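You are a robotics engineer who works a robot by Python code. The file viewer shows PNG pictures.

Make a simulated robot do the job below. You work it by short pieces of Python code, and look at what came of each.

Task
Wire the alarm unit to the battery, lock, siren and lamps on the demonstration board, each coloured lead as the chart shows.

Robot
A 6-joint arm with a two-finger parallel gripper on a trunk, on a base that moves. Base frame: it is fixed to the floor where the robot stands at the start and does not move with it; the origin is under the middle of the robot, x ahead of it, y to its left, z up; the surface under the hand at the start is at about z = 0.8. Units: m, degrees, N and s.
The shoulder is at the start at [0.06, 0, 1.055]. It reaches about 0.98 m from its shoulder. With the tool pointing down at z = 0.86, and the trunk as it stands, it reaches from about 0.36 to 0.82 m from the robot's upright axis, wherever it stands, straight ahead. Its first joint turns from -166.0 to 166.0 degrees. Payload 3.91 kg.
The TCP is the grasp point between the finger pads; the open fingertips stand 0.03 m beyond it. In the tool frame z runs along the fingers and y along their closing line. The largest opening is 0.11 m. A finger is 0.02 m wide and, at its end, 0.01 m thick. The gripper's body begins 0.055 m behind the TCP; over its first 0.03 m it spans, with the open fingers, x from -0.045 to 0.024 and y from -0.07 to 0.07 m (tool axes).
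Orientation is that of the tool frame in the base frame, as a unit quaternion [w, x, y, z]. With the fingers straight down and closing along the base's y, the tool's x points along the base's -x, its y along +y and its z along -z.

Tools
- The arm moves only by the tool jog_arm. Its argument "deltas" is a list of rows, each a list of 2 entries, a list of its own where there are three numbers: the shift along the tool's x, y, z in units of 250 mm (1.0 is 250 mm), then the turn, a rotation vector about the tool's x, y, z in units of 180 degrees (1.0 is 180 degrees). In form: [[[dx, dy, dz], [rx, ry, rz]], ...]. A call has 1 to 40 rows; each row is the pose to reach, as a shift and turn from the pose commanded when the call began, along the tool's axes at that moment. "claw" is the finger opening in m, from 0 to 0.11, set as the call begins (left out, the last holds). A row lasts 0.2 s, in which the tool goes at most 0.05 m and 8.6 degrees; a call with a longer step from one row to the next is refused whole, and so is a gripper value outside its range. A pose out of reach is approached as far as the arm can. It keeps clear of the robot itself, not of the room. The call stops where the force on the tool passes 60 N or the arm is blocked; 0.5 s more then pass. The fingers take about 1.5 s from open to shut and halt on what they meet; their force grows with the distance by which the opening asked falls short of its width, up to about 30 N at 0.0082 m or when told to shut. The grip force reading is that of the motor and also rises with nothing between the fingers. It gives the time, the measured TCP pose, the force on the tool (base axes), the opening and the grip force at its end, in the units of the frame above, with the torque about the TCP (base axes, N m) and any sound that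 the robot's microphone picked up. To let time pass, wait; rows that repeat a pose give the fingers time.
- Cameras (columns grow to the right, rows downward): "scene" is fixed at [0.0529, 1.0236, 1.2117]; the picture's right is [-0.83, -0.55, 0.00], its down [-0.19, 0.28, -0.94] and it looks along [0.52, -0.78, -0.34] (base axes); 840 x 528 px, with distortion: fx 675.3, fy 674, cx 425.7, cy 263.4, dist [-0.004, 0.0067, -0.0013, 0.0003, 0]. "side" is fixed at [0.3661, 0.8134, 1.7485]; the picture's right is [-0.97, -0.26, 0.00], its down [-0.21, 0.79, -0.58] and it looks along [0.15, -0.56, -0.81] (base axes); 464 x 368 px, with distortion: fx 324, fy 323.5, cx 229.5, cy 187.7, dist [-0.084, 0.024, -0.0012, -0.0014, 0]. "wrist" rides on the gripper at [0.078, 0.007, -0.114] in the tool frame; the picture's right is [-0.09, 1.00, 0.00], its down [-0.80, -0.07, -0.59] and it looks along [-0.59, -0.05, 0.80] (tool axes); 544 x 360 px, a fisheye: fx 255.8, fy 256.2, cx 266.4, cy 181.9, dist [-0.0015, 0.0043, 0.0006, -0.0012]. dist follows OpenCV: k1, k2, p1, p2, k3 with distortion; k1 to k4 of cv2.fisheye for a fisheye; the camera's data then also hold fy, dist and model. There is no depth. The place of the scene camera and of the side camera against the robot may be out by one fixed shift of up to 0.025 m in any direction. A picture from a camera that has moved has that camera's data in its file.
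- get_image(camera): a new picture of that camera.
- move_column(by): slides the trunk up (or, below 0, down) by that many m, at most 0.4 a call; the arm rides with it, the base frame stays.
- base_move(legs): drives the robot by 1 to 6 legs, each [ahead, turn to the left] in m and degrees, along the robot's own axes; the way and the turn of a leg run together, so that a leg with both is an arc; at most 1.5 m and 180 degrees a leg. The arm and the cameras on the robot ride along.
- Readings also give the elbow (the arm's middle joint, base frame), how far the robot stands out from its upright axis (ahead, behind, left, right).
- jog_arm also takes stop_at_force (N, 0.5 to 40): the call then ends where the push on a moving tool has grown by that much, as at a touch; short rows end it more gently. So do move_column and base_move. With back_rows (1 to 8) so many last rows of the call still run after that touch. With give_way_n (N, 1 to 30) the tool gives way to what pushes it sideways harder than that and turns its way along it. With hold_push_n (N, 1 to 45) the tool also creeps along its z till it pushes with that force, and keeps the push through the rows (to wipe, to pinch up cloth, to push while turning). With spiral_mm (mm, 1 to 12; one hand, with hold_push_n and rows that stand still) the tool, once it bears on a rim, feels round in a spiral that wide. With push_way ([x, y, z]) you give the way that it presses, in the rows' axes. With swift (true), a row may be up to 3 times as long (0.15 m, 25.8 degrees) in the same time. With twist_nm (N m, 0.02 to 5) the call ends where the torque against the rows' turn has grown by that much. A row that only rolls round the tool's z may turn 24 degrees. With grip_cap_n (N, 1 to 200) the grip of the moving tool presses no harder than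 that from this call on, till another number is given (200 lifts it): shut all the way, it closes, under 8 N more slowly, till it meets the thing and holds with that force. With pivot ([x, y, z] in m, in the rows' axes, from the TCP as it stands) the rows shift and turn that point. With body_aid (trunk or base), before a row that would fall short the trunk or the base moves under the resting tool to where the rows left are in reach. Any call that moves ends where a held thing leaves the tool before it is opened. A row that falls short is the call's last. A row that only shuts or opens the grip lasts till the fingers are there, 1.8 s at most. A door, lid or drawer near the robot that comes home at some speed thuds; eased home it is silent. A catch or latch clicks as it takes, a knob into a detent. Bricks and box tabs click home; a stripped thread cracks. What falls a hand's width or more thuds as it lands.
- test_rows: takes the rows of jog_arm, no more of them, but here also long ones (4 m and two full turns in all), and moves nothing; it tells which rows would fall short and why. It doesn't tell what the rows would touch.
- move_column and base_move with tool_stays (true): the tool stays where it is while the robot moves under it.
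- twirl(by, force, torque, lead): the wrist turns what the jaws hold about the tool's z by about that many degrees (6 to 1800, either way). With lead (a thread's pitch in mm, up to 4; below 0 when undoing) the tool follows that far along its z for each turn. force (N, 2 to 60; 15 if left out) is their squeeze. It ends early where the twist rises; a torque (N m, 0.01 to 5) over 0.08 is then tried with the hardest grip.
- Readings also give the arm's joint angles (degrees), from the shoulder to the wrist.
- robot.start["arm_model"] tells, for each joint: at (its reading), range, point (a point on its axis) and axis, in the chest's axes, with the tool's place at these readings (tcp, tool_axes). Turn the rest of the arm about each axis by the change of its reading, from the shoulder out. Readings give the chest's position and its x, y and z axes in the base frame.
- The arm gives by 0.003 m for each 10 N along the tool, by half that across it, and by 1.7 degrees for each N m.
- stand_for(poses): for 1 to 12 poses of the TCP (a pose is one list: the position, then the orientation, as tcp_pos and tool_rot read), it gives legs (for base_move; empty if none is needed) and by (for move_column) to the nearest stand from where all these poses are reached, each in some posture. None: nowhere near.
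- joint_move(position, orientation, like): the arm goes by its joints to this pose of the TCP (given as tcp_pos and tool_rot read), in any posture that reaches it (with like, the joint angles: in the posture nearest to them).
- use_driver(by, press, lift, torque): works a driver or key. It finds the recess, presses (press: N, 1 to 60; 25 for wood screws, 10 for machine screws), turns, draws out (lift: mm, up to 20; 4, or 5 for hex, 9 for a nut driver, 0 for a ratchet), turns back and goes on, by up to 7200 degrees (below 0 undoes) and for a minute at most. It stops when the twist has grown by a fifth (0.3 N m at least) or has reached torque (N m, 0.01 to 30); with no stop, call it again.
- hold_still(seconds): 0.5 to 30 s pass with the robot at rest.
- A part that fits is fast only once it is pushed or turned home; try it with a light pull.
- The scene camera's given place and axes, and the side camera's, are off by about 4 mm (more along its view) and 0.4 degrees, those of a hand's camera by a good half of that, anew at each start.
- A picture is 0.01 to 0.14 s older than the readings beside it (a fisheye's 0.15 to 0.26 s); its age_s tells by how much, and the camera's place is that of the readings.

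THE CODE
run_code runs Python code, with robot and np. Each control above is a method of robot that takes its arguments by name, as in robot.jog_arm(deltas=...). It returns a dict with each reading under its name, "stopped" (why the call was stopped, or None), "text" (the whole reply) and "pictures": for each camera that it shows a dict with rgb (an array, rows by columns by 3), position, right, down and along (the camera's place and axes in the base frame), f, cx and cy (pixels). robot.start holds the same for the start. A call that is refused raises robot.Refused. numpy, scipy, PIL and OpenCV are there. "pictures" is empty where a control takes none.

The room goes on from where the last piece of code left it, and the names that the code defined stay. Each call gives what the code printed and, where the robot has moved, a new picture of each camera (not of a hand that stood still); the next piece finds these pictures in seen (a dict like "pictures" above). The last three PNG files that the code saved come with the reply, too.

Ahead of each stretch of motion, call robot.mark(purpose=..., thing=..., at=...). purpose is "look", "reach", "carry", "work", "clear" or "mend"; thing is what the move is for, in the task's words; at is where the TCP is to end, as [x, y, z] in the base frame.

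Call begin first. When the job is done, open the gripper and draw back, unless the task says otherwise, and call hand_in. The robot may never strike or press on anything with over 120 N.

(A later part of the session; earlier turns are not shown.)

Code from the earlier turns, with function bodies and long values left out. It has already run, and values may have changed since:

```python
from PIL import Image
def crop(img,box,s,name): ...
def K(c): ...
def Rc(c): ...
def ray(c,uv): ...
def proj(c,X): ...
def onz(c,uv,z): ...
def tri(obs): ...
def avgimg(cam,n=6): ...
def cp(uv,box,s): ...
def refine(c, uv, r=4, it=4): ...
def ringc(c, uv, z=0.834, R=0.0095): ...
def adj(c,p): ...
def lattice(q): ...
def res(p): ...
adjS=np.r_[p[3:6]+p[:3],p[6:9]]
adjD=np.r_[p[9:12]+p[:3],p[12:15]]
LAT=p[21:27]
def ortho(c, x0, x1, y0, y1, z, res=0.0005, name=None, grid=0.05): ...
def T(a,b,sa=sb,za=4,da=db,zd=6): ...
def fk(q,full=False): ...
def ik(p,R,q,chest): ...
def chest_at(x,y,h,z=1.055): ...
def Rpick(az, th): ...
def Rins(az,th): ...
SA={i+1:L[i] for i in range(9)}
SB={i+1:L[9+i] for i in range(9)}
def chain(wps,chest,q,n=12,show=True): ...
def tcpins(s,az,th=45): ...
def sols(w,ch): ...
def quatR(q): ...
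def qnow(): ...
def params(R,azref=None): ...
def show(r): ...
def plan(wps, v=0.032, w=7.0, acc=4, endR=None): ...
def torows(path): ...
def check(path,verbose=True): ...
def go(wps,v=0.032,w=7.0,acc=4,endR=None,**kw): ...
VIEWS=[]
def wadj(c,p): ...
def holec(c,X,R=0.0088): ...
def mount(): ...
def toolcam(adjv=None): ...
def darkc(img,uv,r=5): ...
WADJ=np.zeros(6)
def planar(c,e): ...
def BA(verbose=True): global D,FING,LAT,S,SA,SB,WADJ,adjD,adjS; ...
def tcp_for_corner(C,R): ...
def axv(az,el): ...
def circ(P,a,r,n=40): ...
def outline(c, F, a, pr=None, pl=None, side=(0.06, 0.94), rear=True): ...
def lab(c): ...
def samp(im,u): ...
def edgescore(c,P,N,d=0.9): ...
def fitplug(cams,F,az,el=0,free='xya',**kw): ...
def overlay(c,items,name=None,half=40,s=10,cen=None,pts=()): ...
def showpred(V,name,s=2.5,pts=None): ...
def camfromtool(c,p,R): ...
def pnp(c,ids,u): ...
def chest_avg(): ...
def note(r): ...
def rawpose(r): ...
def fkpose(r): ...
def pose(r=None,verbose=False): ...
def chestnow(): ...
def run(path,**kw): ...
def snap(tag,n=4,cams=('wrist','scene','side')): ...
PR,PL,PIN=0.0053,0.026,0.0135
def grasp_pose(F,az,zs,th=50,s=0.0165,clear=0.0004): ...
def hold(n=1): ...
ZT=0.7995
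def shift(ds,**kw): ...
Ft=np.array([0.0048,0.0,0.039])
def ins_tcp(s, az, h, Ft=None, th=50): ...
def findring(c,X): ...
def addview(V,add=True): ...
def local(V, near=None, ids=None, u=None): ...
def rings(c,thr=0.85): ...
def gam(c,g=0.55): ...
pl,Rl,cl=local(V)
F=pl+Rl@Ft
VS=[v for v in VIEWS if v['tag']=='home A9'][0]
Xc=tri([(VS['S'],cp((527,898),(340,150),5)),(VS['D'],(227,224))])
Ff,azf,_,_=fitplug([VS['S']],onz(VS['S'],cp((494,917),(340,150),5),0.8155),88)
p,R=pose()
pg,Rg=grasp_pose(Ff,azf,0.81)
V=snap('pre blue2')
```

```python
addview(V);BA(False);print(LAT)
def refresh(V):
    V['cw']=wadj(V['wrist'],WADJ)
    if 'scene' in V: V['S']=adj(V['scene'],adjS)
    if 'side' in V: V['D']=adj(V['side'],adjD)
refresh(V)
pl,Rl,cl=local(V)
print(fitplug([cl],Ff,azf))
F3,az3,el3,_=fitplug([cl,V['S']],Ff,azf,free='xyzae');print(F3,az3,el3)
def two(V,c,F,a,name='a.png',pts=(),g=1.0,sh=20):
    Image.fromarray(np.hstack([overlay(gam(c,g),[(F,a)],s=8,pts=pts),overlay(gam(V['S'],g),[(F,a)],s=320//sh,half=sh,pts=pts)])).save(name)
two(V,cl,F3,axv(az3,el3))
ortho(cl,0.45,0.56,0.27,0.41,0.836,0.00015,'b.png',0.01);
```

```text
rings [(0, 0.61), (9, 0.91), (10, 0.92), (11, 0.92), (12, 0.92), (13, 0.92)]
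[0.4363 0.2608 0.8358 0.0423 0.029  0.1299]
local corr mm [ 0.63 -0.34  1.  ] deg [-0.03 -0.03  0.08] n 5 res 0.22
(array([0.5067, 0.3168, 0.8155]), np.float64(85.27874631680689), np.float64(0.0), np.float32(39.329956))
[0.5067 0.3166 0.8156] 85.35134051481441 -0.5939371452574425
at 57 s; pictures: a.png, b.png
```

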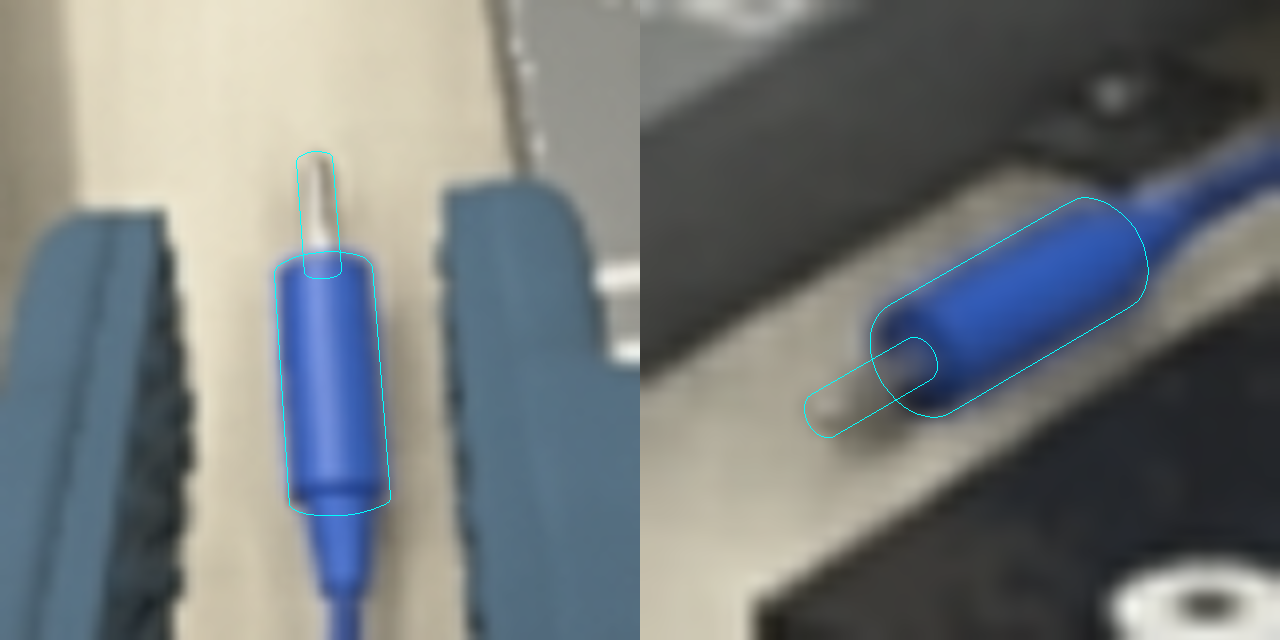

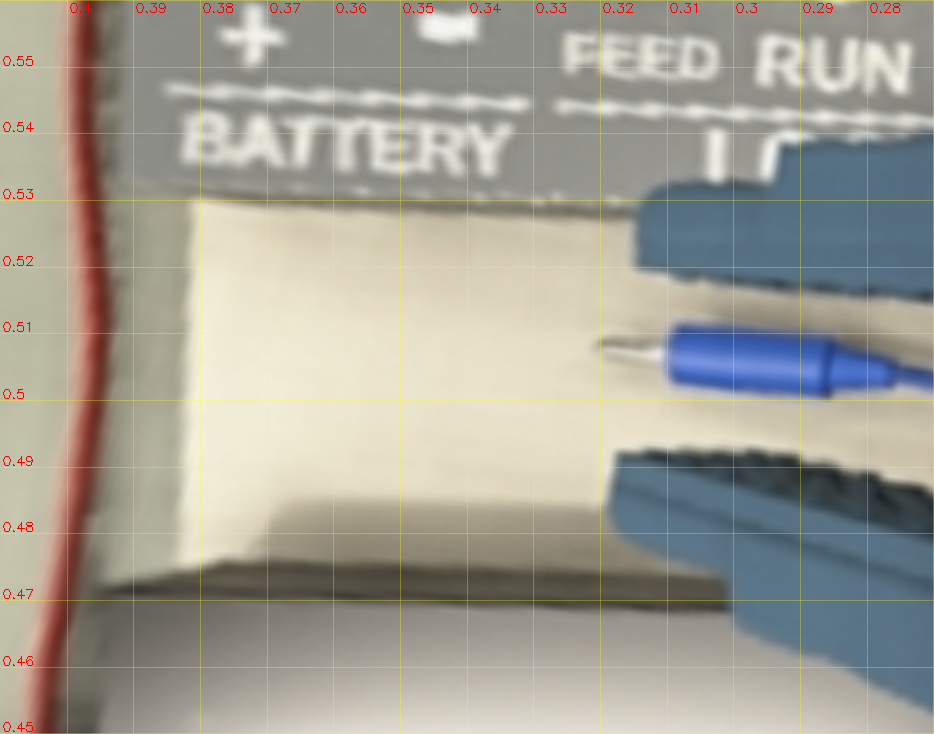

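```python
def descend(pl,Rl,pg,Rg,via=(0,0,0.012),v=0.012,**kw):
    p,R=pose();off=p-pl;Rt=R@Rl.T@Rg;az,th=params(Rt,params(R)[0])
    path=plan([np.r_[pg+off+via,az,th],np.r_[pg+off,az,th]],v=v,acc=2,endR=Rt);path+=[path[-1]]
    assert check(path,False);return run(path,**kw)
pg,Rg=grasp_pose(F3+[-0.0008,0,0],az3,F3[2]-PR,clear=0.0003)
robot.mark(purpose='reach',thing='blue lead',at=pg.tolist())
r=descend(pl,Rl,pg,Rg,via=(0,-0.002,0.02),claw=0.016,stop_at_force=8)
V=snap('at blue2',cams=('wrist','scene'))
pl,Rl,cl=local(V);print(pg,pl)
F4,az4,el4,_=fitplug([cl],F3,az3);print(F4,az4,'tool',Rl.T@(F4-pl),Rl.T@axv(az4,el3))
two(V,cl,F4,axv(az4,0))
```

```text
t 59.6 stop None tcp [0.5037 0.2852 0.8371] az,th [85.3 50.1] F [0.0, 0.2, -0.3] M [0.0, 0.01, 0.01] open 0.0158 0.4 q [132.1  48.7 107.3  49.3  63.8  24.1]
   > joints allow a turn about the tool's z of: [140.0, -190.0]
pose spread mm [[-0.8, 1.2, -0.1], [0.1, 0.6, -0.2], [0.7, -1.8, 0.4]]
local corr mm [-0.19 -0.25 -1.32] deg [ 0.14  0.01 -0.05] n 8 res 0.24
[0.5032 0.2836 0.8375] [0.5036 0.2849 0.8358]
[0.5064 0.3167 0.8156] 84.83902056417611 tool [0.0049 0.0003 0.0375] [0.6313 0.008  0.7755]
at 60 s; pictures: scene, wrist, side, a.png
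```

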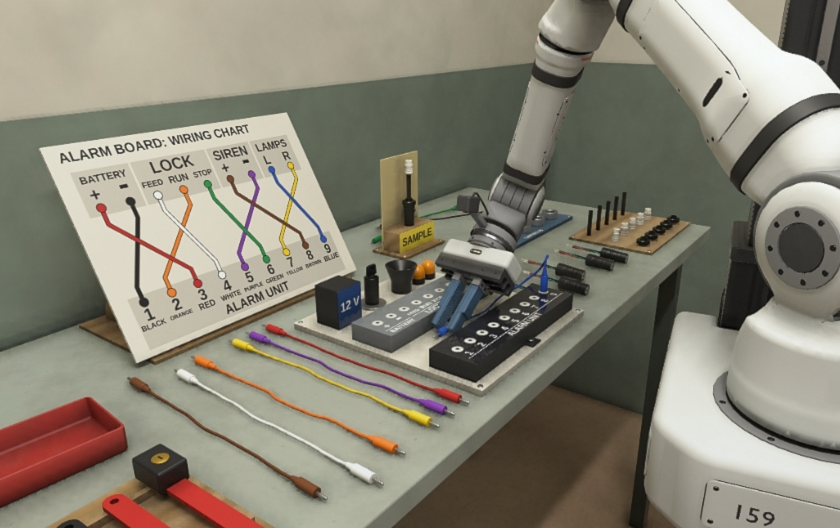

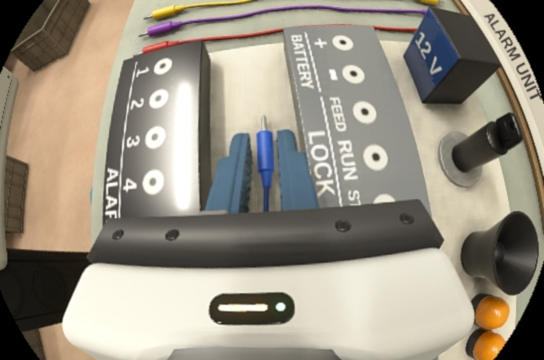

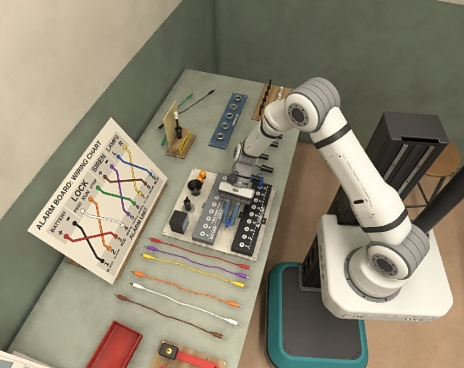

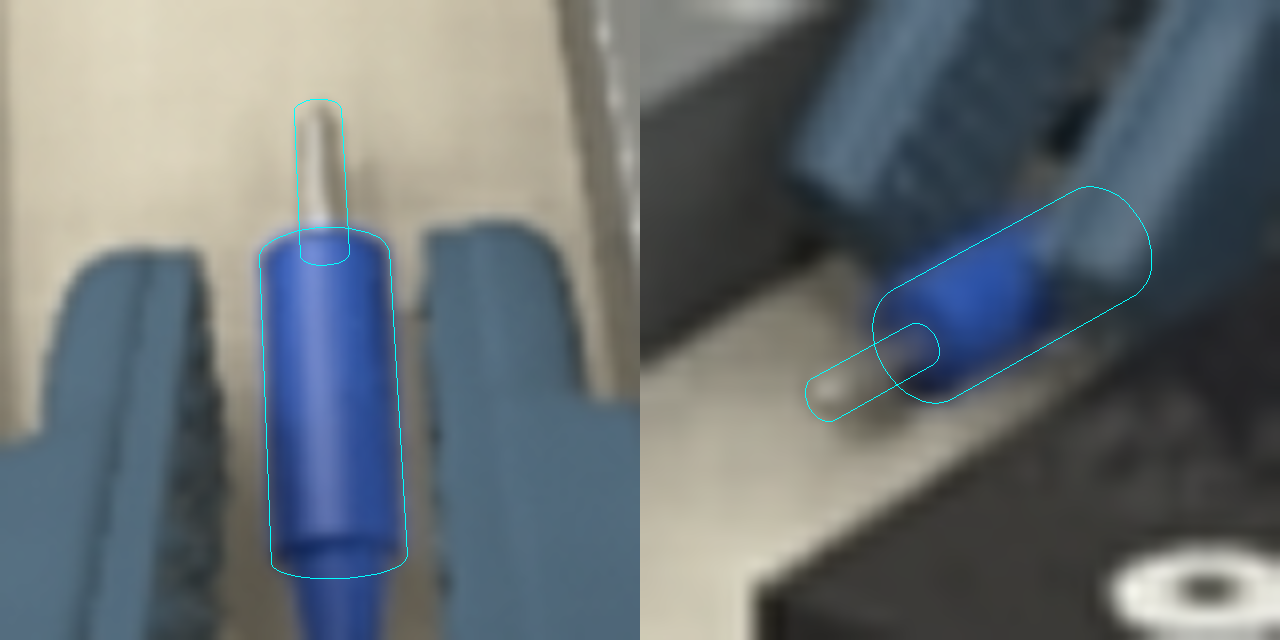

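```python
def inhand(V,cl,pl,Rl,F,a):
    return Rl.T@(F-pl),Rl.T@a
Ft=Rl.T@(F4-pl);Ft[1]=0;At=np.array([np.cos(np.radians(50.5)),0,np.sin(np.radians(50.5))])
r=shift([[0,0,0]],claw=0.0)
Vg=snap('grip blue2',cams=('wrist','scene'))
assert 0.008<r['opening']<0.011
pre=ins_tcp(SB[8],80,0.009,th=50.5);print(pre)
robot.mark(purpose='carry',thing='blue lead',at=pre[:3].tolist())
p,R=pose()
r=go([np.r_[p+[0,-0.004,0.04],85,48],[0.53,0.24,0.945,82,5],np.r_[pre[:3]+[-0.003,0.006,0.025],80,-34],pre],v=0.025)
V=snap('pre B8')
addview(V);BA(False);refresh(V);print(LAT)
pl,Rl,cl=local(V)
F=pl+Rl@Ft;a=Rl@At;print('tip',F+a*PIN,a,'socket',SB[8])
two(V,cl,F,a,pts=[SB[8]],g=0.7)
crop(V['scene']['rgb'],(340,150,620,370),5,'b.png')
```

```text
t 60.1 stop None tcp [0.5039 0.2847 0.8372] az,th [85.3 50.2] F [0.6, 0.9, 0.7] M [0.01, 0.01, 0.02] open 0.0098 29.5 q [132.2  48.7 107.2  49.3  63.9  24.1]
   > mean force: [0.05, 0.13, 1.06]
   > joints allow a turn about the tool's z of: [140.0, -190.0]
pose spread mm [[-0.9, 1.5, -0.3], [0.3, 0.1, 0.1], [0.7, -1.6, 0.2]]
[  0.5659   0.1881   0.8905  80.     -39.5   ]
rows 19 end q [109.  41. 104. -55.  51. 133.] min|J5| 43.0 max dq [2. 4. 1. 9. 4. 9.] bad [] err 0.0
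t 64.5 stop None tcp [0.5648 0.1879 0.8893] az,th [ 79.7 -39.8] F [-0.9, -0.2, -0.2] M [-0.01, 0.0, -0.03] open 0.0098 30.4 q [108.9  41.6 103.6 -54.8  51.5 133.5]
   > joints allow a turn about the tool's z of: [40.0, -300.0]
pose spread mm [[-1.4, 0.5, -0.7], [0.8, 0.7, 0.2], [0.6, -1.2, 0.5]]
rings [(4, 0.98), (5, 0.97), (6, 0.97), (7, 0.95), (14, 0.89), (15, 0.9), (16, 0.87), (17, 0.71)]
[0.4365 0.2609 0.8352 0.0422 0.029  0.13  ]
local corr mm [ 0.12 -0.4   0.59] deg [0.29 0.11 0.56] n 7 res 0.22
tip [0.5616 0.1677 0.8444] [ 0.0013 -0.0001 -1.    ] socket [0.5626 0.1683 0.8352]
at 64 s; pictures: scene, wrist, side, a.png, b.png
```

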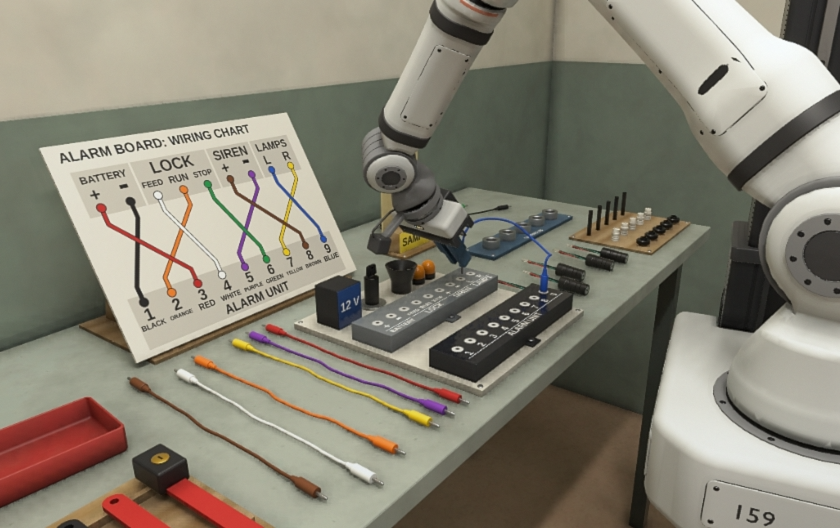

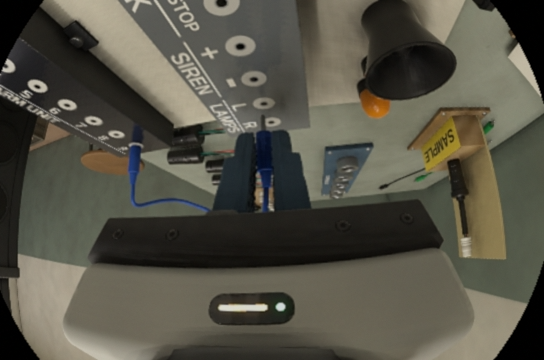

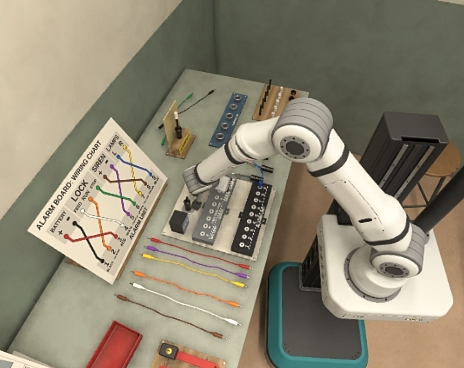

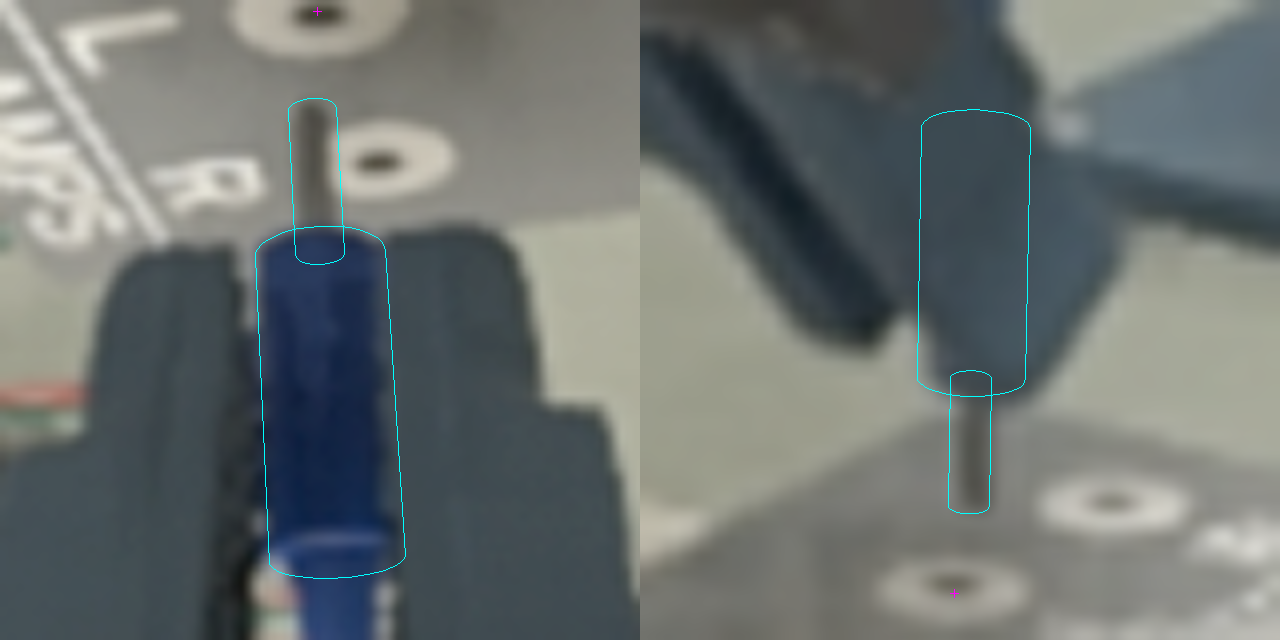

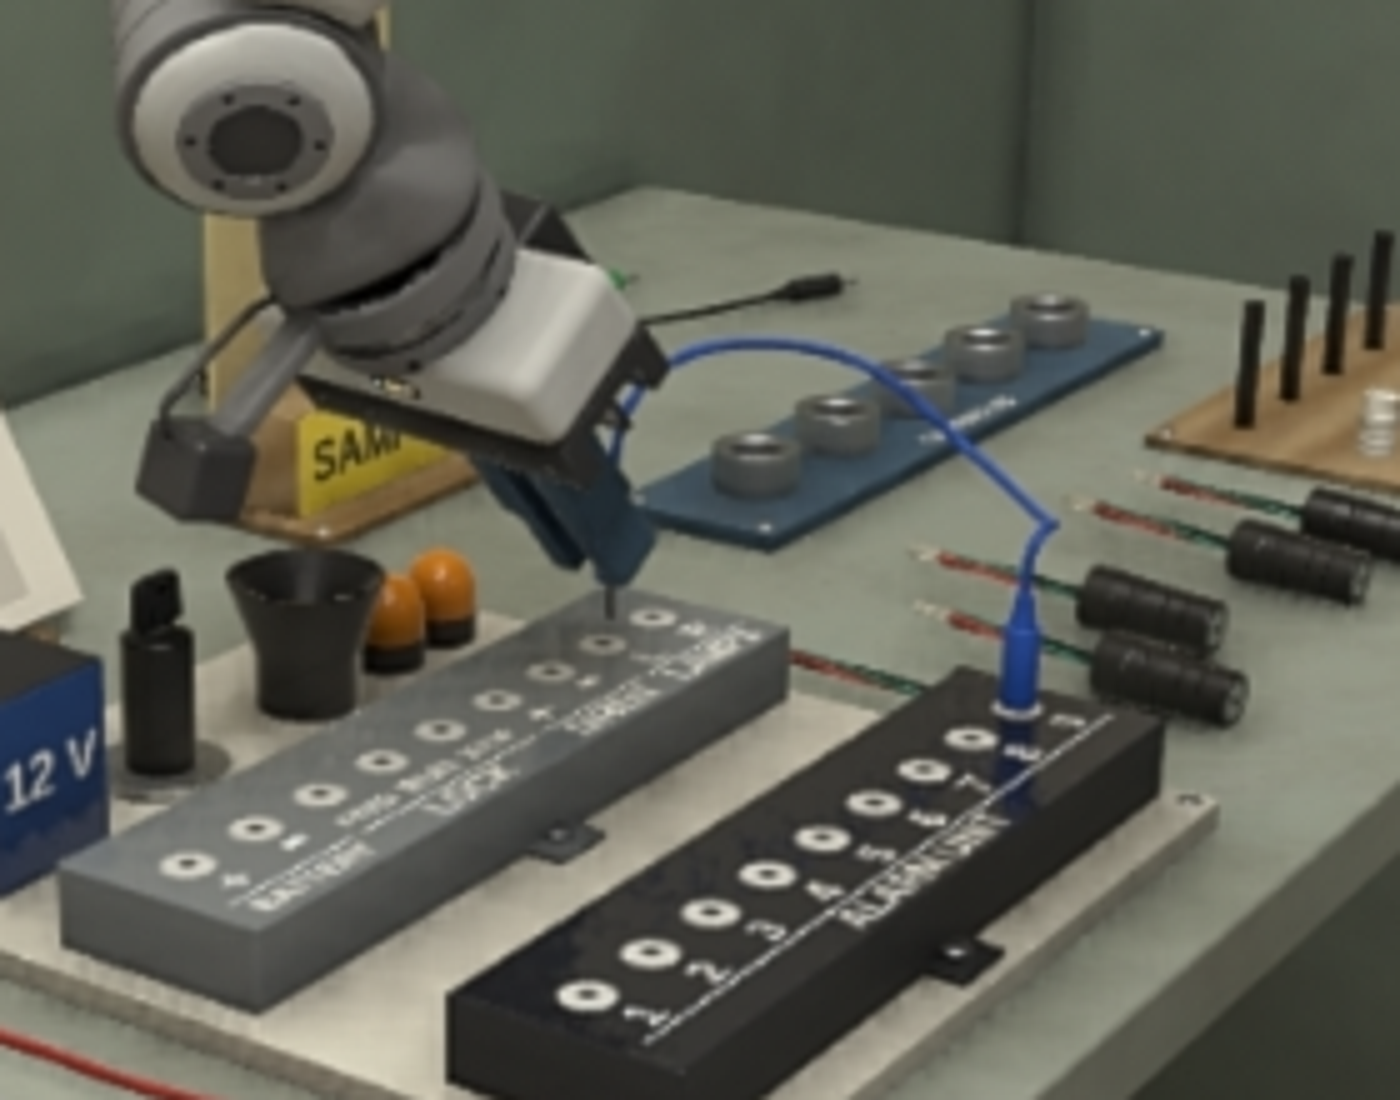

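```python
def insert(s,F,a,thing,extra=0.004,stop=16):
    tip=F+a*PIN;d=s-tip;h0=-d[2];d=d+np.r_[-a[:2]*0.003,0]
    p=pose()[0];robot.mark(purpose='work',thing=thing,at=(p+[d[0],d[1],-h0-PIN]).tolist())
    zs=[h0*0.25,h0*0.55]+list(np.linspace(h0-0.001,h0+PIN+extra,7));zs+=[zs[-1]]*2
    ds=[[d[0]*(.7 if i==0 else 1),d[1]*(.7 if i==0 else 1),-z] for i,z in enumerate(zs)]
    r=shift(ds,stop_at_force=stop)
    V=snap('home',cams=('wrist','scene'));pl,Rl,cl=local(V);F=pl+Rl@Ft
    print('face-socket mm',np.round((F-s)*1000,1));two(V,cl,F,Rl@At,pts=[s],g=0.65)
    return r,V
def meanF(r): return np.array(r.get('mean force',r['contact_force']),float)
def pulltest(r,s,want=2.8):
    up=(meanF(r)[2]+want)*0.00047
    r=shift([[0,0,up*0.6]]+[[0,0,up]]*4)
    V=snap('pull',cams=('wrist',));pl,Rl,cl=local(V);F=pl+Rl@Ft
    print('face-socket mm',np.round((F-s)*1000,1));return r
r,V=insert(SB[8],F,a,'blue lead')
```

```text
t 66.8 stop None tcp [0.5672 0.1887 0.8682] az,th [ 79.8 -40.1] F [-1.0, 0.0, 10.4] M [-0.25, 0.11, -0.03] open 0.0098 29.7 q [108.7  44.2 103.1 -56.4  50.6 135.9]
   > mean force: [-2.07, 0.02, 9.02]
   > joints allow a turn about the tool's z of: [30.0, -300.0]
   > heard: snap
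pose spread mm [[-0.2, 0.7, 0.5], [0.1, 0.7, -0.3], [0.1, -1.4, -0.2]]
local corr mm [-0.7   0.28 -0.66] deg [ 0.04 -0.18  0.03] n 6 res 0.14
face-socket mm [0.4 0.5 0.5]
at 67 s; pictures: scene, wrist, side, a.png
```

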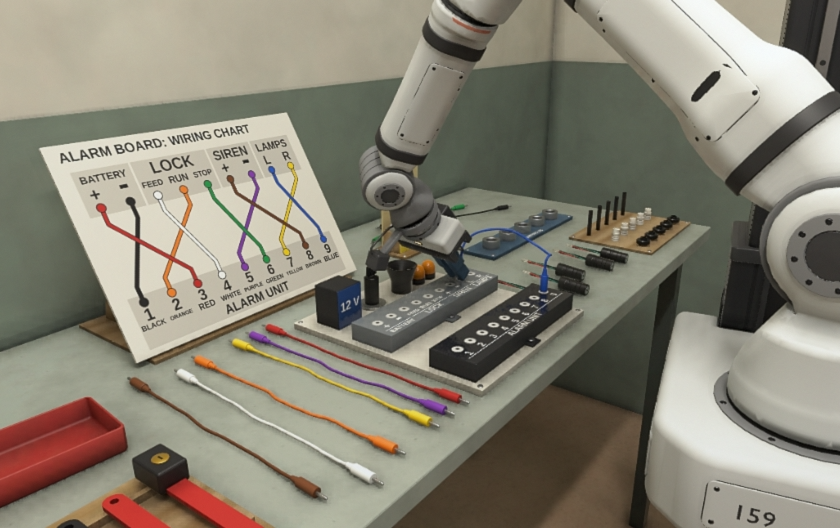

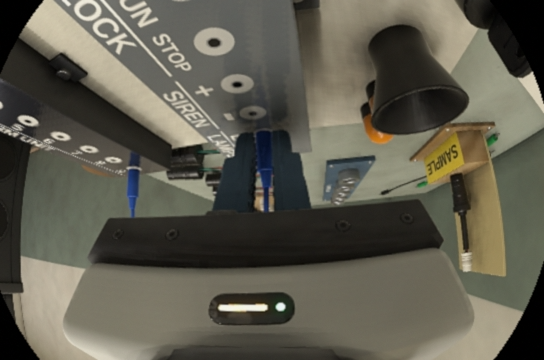

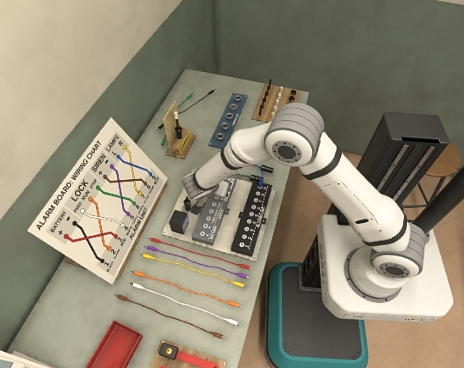

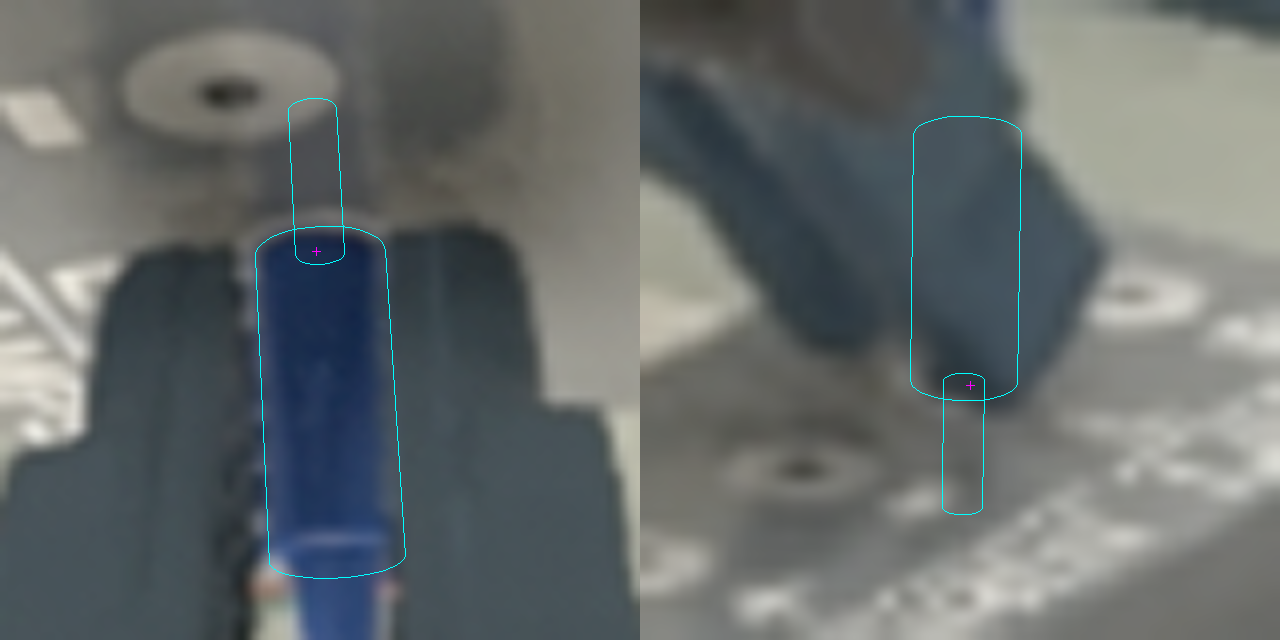

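```python
r=pulltest(r,SB[8])
assert meanF(r)[2]<-1.2
def release(thing,claw=0.02):
    p,R=pose()
    robot.mark(purpose='clear',thing=thing,at=(p-R[:,2]*0.05).tolist())
    shift([[0,0,-0.001]]*2,claw=claw)
    p,R=pose();az,th=params(R);return np.r_[p-R[:,2]*0.05,az,th+2]
w0=release('blue lead')
NEAR={'brown':([0.429,0.6504,0.8053],174.3),'yellow':([0.4045,0.493,0.8053],177.5),'purple':([0.405,0.4632,0.8053],177.3),'white':([0.3975,0.6046,0.8053],174.3),'red':([0.404,0.433,0.8053],177.4),'orange':([0.408,0.553,0.8053],177.)}
Fn,azn=NEAR['brown'];pg,Rg=grasp_pose(Fn,azn,ZT)
robot.mark(purpose='reach',thing='brown lead',at=pg.tolist())
r=go([w0,[0.54,0.40,0.97,120,0],[0.475,0.60,0.92,168,42],np.r_[pg+[0.012,0,0.04],azn,50]])
V=snap('pre brown1')
F3,az3,_,_=fitplug([V['cw']],np.array(Fn),azn);print(F3,az3)
two(V,V['cw'],F3,axv(az3,0))
crop(V['scene']['rgb'],(340,150,620,370),4,'b.png')
```

```text
t 67.9 stop None tcp [0.5668 0.1885 0.8684] az,th [ 79.9 -39.5] F [-0.7, 0.7, -2.2] M [0.05, 0.02, -0.01] open 0.0098 29.7 q [108.9  44.  103.2 -55.9  50.2 135.3]
   > mean force: [-0.7, 0.7, -2.36]
   > joints allow a turn about the tool's z of: [30.0, -300.0]
pose spread mm [[0.2, 0.5, 0.5], [-0.2, 0.7, -0.3], [0.0, -1.2, -0.2]]
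local corr mm [-0.32  0.16 -0.65] deg [-0.   -0.17  0.  ] n 6 res 0.09
face-socket mm [0.5 0.6 0.6]
t 68.9 stop None tcp [0.5665 0.1892 0.8682] az,th [ 79.9 -39.5] F [1.0, 0.6, -0.4] M [-0.01, 0.03, 0.02] open 0.0196 0.0 q [108.8  44.  103.3 -55.9  50.2 135.4]
   > joints allow a turn about the tool's z of: [30.0, -300.0]
rows 26 end q [78. 55. 85. 21. 87. 18.] min|J5| 42.0 max dq [ 3.  5.  4.  7.  5. 10.] bad [] err 0.0
t 74.4 stop None tcp [0.4743 0.6481 0.8645] az,th [174.4  50.1] F [0.8, 0.5, 0.3] M [-0.03, 0.02, -0.01] open 0.0196 0.1 q [77.9 55.1 84.4 20.9 87.3 18. ]
   > joints allow a turn about the tool's z of: [150.0, -190.0]
pose spread mm [[0.9, 0.2, -0.4], [-0.2, 0.4, 0.4], [-0.7, -0.7, 0.0]]
[0.4302 0.6522 0.8053] 175.13076320398596
at 74 s; pictures: scene, wrist, side, a.png, b.png
```

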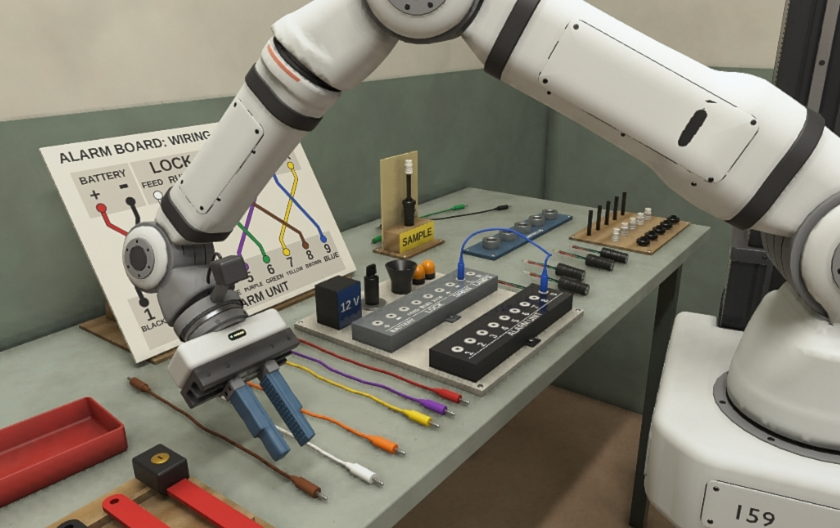

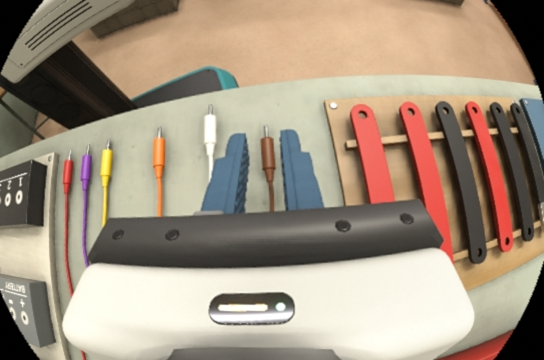

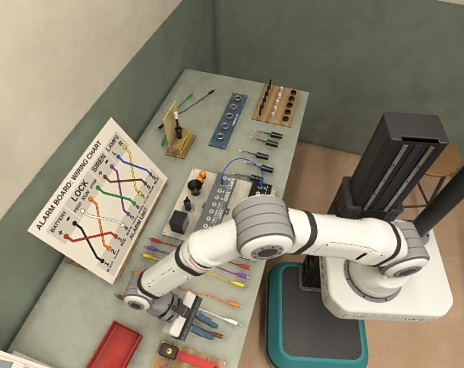

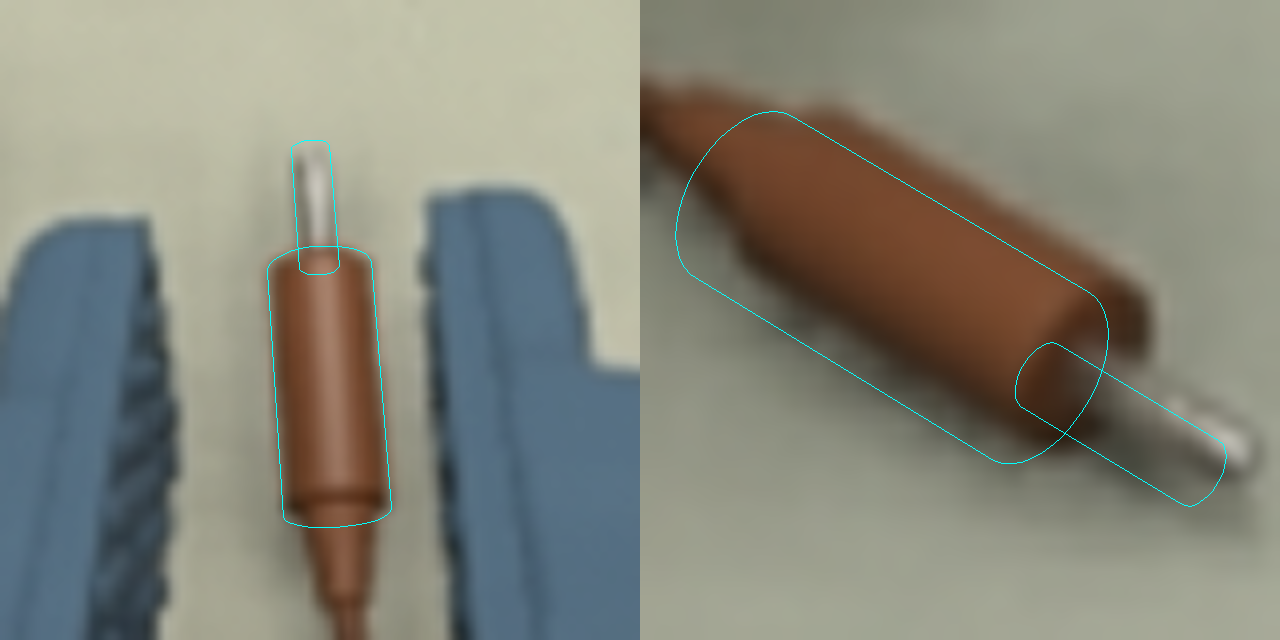

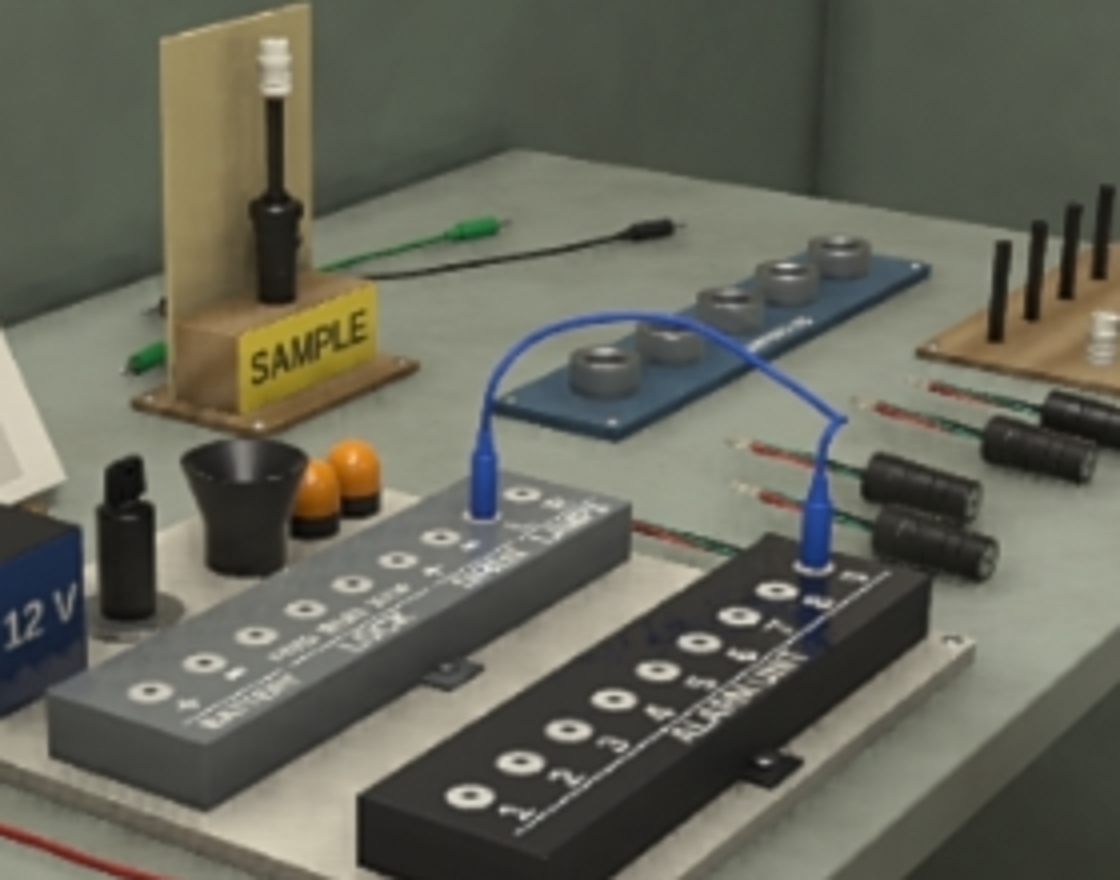

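```python
def down_table(V,F3,az3,thing,zs=None,th=50,claw=None,s=0.0165,via=(0,0,0.014),**kw):
    p,R=V['pose'];pg,Rg=grasp_pose(F3,az3,ZT if zs is None else zs,th=th,clear=0.0002,s=s)
    robot.mark(purpose='reach',thing=thing,at=pg.tolist())
    if claw is not None: kw['claw']=claw
    r=descend(p,R,pg,Rg,via=via,**kw)
    V=snap('at plug',cams=('wrist','scene'));p,R=V['pose']
    F4,az4,_,_=fitplug([V['cw']],F3,az3);ft=R.T@(F4-p);at=R.T@axv(az4,0)
    report(ft,at,th);print('target',pg,'got',p)
    two(V,V['cw'],F4,axv(az4,0));return V,ft,at
def report(ft,at,th=50):
    t=np.radians(th);d=ft-[-0.01,0,0.03]
    print('in tool',ft,at,'along',round((d[0]*np.cos(t)+d[2]*np.sin(t))*1000,1),'perp',round((d[0]*np.sin(t)-d[2]*np.cos(t))*1000,1))
V,ft,at=down_table(V,F3,az3,'brown lead')
```

```text
t 76.0 stop None tcp [0.4635 0.6491 0.8278] az,th [174.9  49.8] F [-0.3, 1.1, 0.3] M [0.01, 0.0, -0.04] open 0.0196 0.1 q [77.4 57.9 85.8 21.1 83.  16.2]
   > joints allow a turn about the tool's z of: [150.0, -180.0]
pose spread mm [[0.2, 1.0, -0.4], [-0.3, -0.3, -0.1], [0.1, -0.6, 0.5]]
in tool [0.0058 0.0013 0.0416] [0.646  0.0106 0.7633] along 19.0 perp 4.6
target [0.4631 0.6494 0.8266] got [0.4635 0.6491 0.8278]
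at 76 s; pictures: scene, wrist, side, a.png
```

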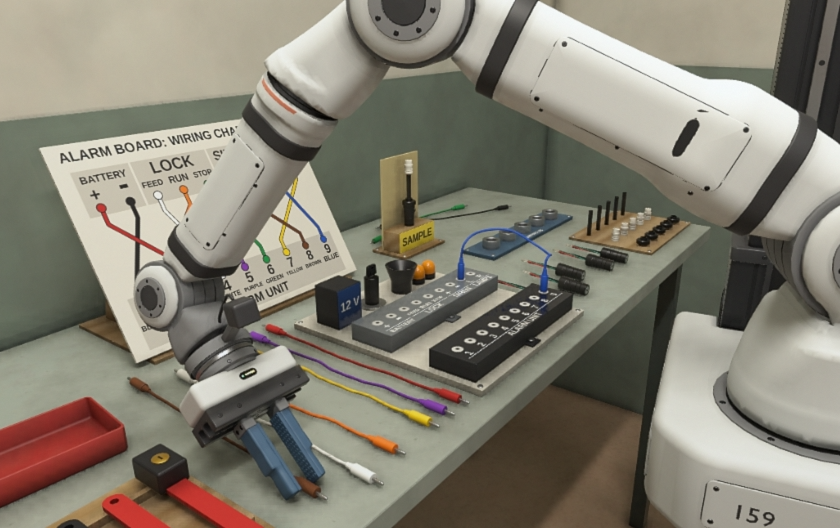

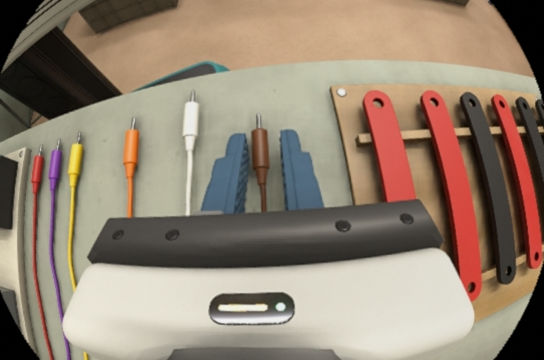

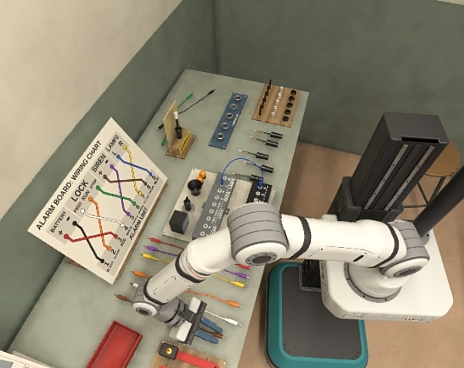

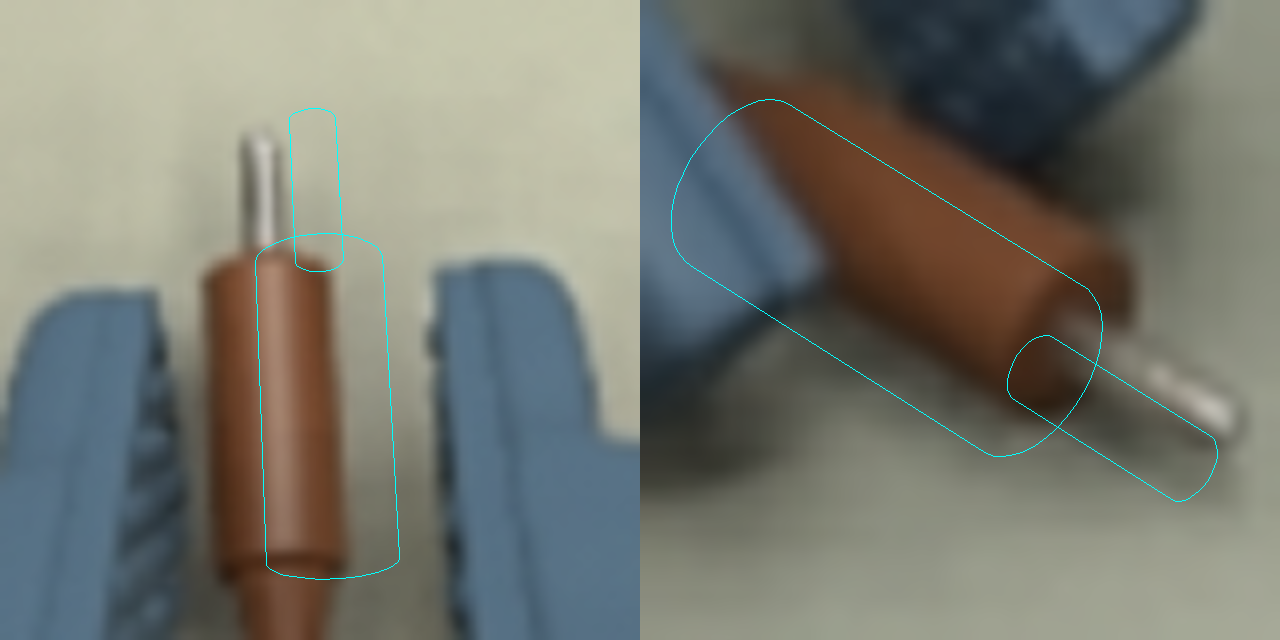

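```python
_fit=fitplug
def fitplug(cams,F,az,el=0,free='xya',span=0.006,daz=(0,),**kw):
    best=None;g=np.arange(-span,span+1e-9,0.001)
    for da in daz:
      a=axv(az+da,el);os_=[outline(c,np.array(F),a,**kw) for c in cams]
      for dx in g:
        for dy in g:
            s=sum(edgescore(c,P+[dx,dy,0],N,1.3) for c,(P,N) in zip(cams,os_))
            if best is None or s>best[0]: best=(s,np.array(F)+[dx,dy,0],az+da)
    return _fit(cams,best[1],best[2],el,free,**kw)
p,R=V['pose']
F4,az4,_,_=fitplug([V['cw']],F3,az3);ft=R.T@(F4-p);at=R.T@axv(az4,0);report(ft,at);print(F4,az4)
two(V,V['cw'],F4,axv(az4,0))
```

```text
in tool [ 0.005  -0.0032  0.0407] [ 0.646  -0.0071  0.7633] along 17.9 perp 4.6
[0.429  0.649  0.8053] 175.301918374179
at 76 s; pictures: a.png
```

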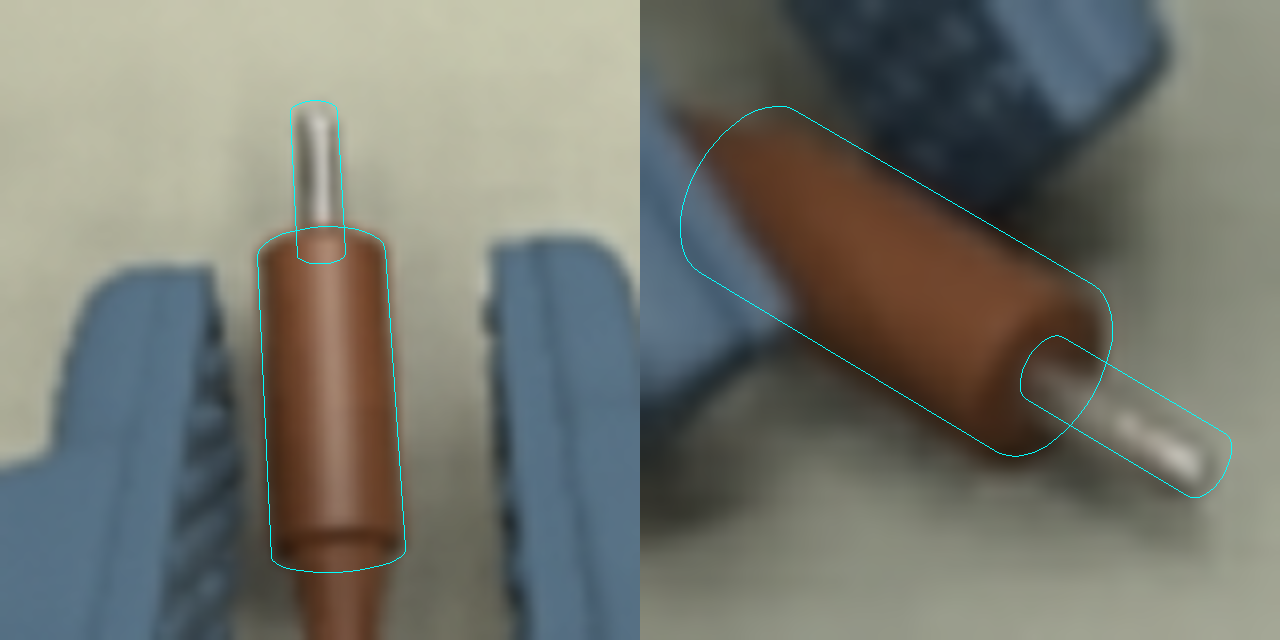

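```python
print([ (v['tag'],v['wrist']['age_s']) for v in VIEWS[-6:]])
def go(wps,v=0.032,w=7.0,acc=4,endR=None,settle=2,**kw):
    path=plan(wps,v,w,acc,endR);path+=[path[-1]]*settle
    assert check(path) and len(path)<=40
    return run(path,**kw)
def adjust_close(V,ft,th=50,along=0.0163,dz=0.0,tol=0.0012):
    p,R=V['pose'];t=np.radians(th);A=np.array([np.cos(t),0,np.sin(t)])
    d=R@(A*((ft-[-0.01,0,0.03])@A-along)+[0,ft[1],0])+[0,0,dz]
    if np.abs(d).max()>tol: shift([d,d])
    r=shift([[0,0,0]],claw=0.0);assert 0.0085<r['opening']<0.011
    return snap('grip',cams=('wrist','scene'))
def inhand(V,th=50,perp=0.0066,show_=True):
    # front face of the held plug in the tool frame; its distance from the finger corner is given
    tc=toolcam();tc['rgb']=V['wrist']['rgb'];tc.pop('lab',None)
    t=np.radians(th);A=np.array([np.cos(t),0,np.sin(t)]);N=np.array([np.sin(t),0,-np.cos(t)])
    def Fof(s,y): return np.array([-0.01,0,0.03])+N*perp+A*s+[0,y,0]
    best=max((edgescore(tc,*outline(tc,Fof(s,y),A,side=(0.03,0.12))),s,y) for s in np.arange(0.012,0.022,0.0002) for y in (-0.0004,0,0.0004))
    ft=Fof(best[1],best[2]);report(ft,A,th);return ft,A,tc
Vg=adjust_close(V,ft,dz=-0.0012)
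Ft,At,tc=inhand(Vg);overlay(tc,[(Ft,At)],'c.png',s=8)
def carryA(n,thing,lift,az=98,ydrop=0.42,xdrop=0.455):
    pre=ins_tcp(SA[n],az,0.009);robot.mark(purpose='carry',thing=thing,at=pre[:3].tolist())
    p,R=pose();y=pre[1]
    wps=[np.r_[p+[0.008,0,0.04],params(R)[0],48]]+lift+[[xdrop+0.003,ydrop+0.005,1.13,118,-12],[xdrop-0.005,ydrop-0.03,1.06,112,-20],[0.44,(ydrop+y)/2,1.005,105,-30],np.r_[pre[:3]+[0.002,0.03,0.05],az+1,-38],pre]
    path=plan(wps,v=0.028,w=6.5);path+=[path[-1]]*2;assert check(path)
    if len(path)>40:
        path=plan(wps,v=0.028*len(path)/39.,w=7.5);path+=[path[-1]]*2;assert check(path)
    return run(path)
p,R=pose()
r=carryA(8,'brown lead',[[0.57,0.635,1.02,160,25],[0.575,0.60,1.145,142,5],[0.50,0.48,1.17,126,-7]])
def prelook(s,name='pre'):
    V=snap(name);pl,Rl,cl=local(V);F=pl+Rl@Ft;a=Rl@At
    print('socket-tip mm',np.round((s-F-a*PIN)*1000,1),a)
    two(V,cl,F,a,pts=[s],g=0.7);crop(V['scene']['rgb'],(300,150,620,430),4,'b.png')
    return V,F,a
V,F,a=prelook(SA[8],'pre A8')
```

```text
[('grip blue2', 0.24), ('pre B8', 0.23), ('home', 0.236), ('pull', 0.231), ('pre brown1', 0.235), ('at plug', 0.227)]
t 76.6 stop None tcp [0.4625 0.6463 0.8271] az,th [174.9  49.7] F [-1.0, 0.1, 0.6] M [-0.02, 0.03, -0.02] open 0.0195 0.1 q [77.6 57.7 86.3 21.  82.7 16. ]
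   > joints allow a turn about the tool's z of: [150.0, -180.0]
t 77.1 stop None tcp [0.4626 0.6461 0.8269] az,th [175.1  49.8] F [0.2, 0.6, 0.2] M [-0.05, -0.01, 0.03] open 0.0097 29.3 q [77.6 57.8 86.2 20.9 82.8 15.9]
   > mean force: [-0.26, 0.08, 0.78]
   > joints allow a turn about the tool's z of: [150.0, -180.0]
pose spread mm [[-0.8, 0.8, -0.7], [-0.3, -0.1, 0.1], [1.1, -0.8, 0.6]]
in tool [ 0.0059 -0.0004  0.0386] [0.6428 0.     0.766 ] along 16.8 perp 6.6
rows 40 end q [112.  28. 136. -89.  37. 153.] min|J5| 37.0 max dq [2. 4. 5. 7. 4. 7.] bad [] err 0.0
t 85.3 stop None tcp [0.4276 0.1939 0.8909] az,th [ 98.1 -39.7] F [-0.5, 0.3, -0.4] M [0.01, 0.0, 0.03] open 0.0097 29.8 q [112.2  27.5 136.1 -89.4  36.9 153.8]
   > mean force: [-0.08, -0.41, -0.2]
   > joints allow a turn about the tool's z of: [20.0, -320.0]
pose spread mm [[0.4, 0.7, -0.2], [-0.0, 0.9, -0.1], [-0.3, -1.6, 0.3]]
local corr mm [ 0.18 -0.56 -0.3 ] deg [-0.01 -0.1  -0.13] n 7 res 0.09
socket-tip mm [ 2.5  0.4 -8.4] [ 0.0003  0.0054 -1.    ]
at 86 s; pictures: scene, wrist, side, c.png, a.png, b.png
```

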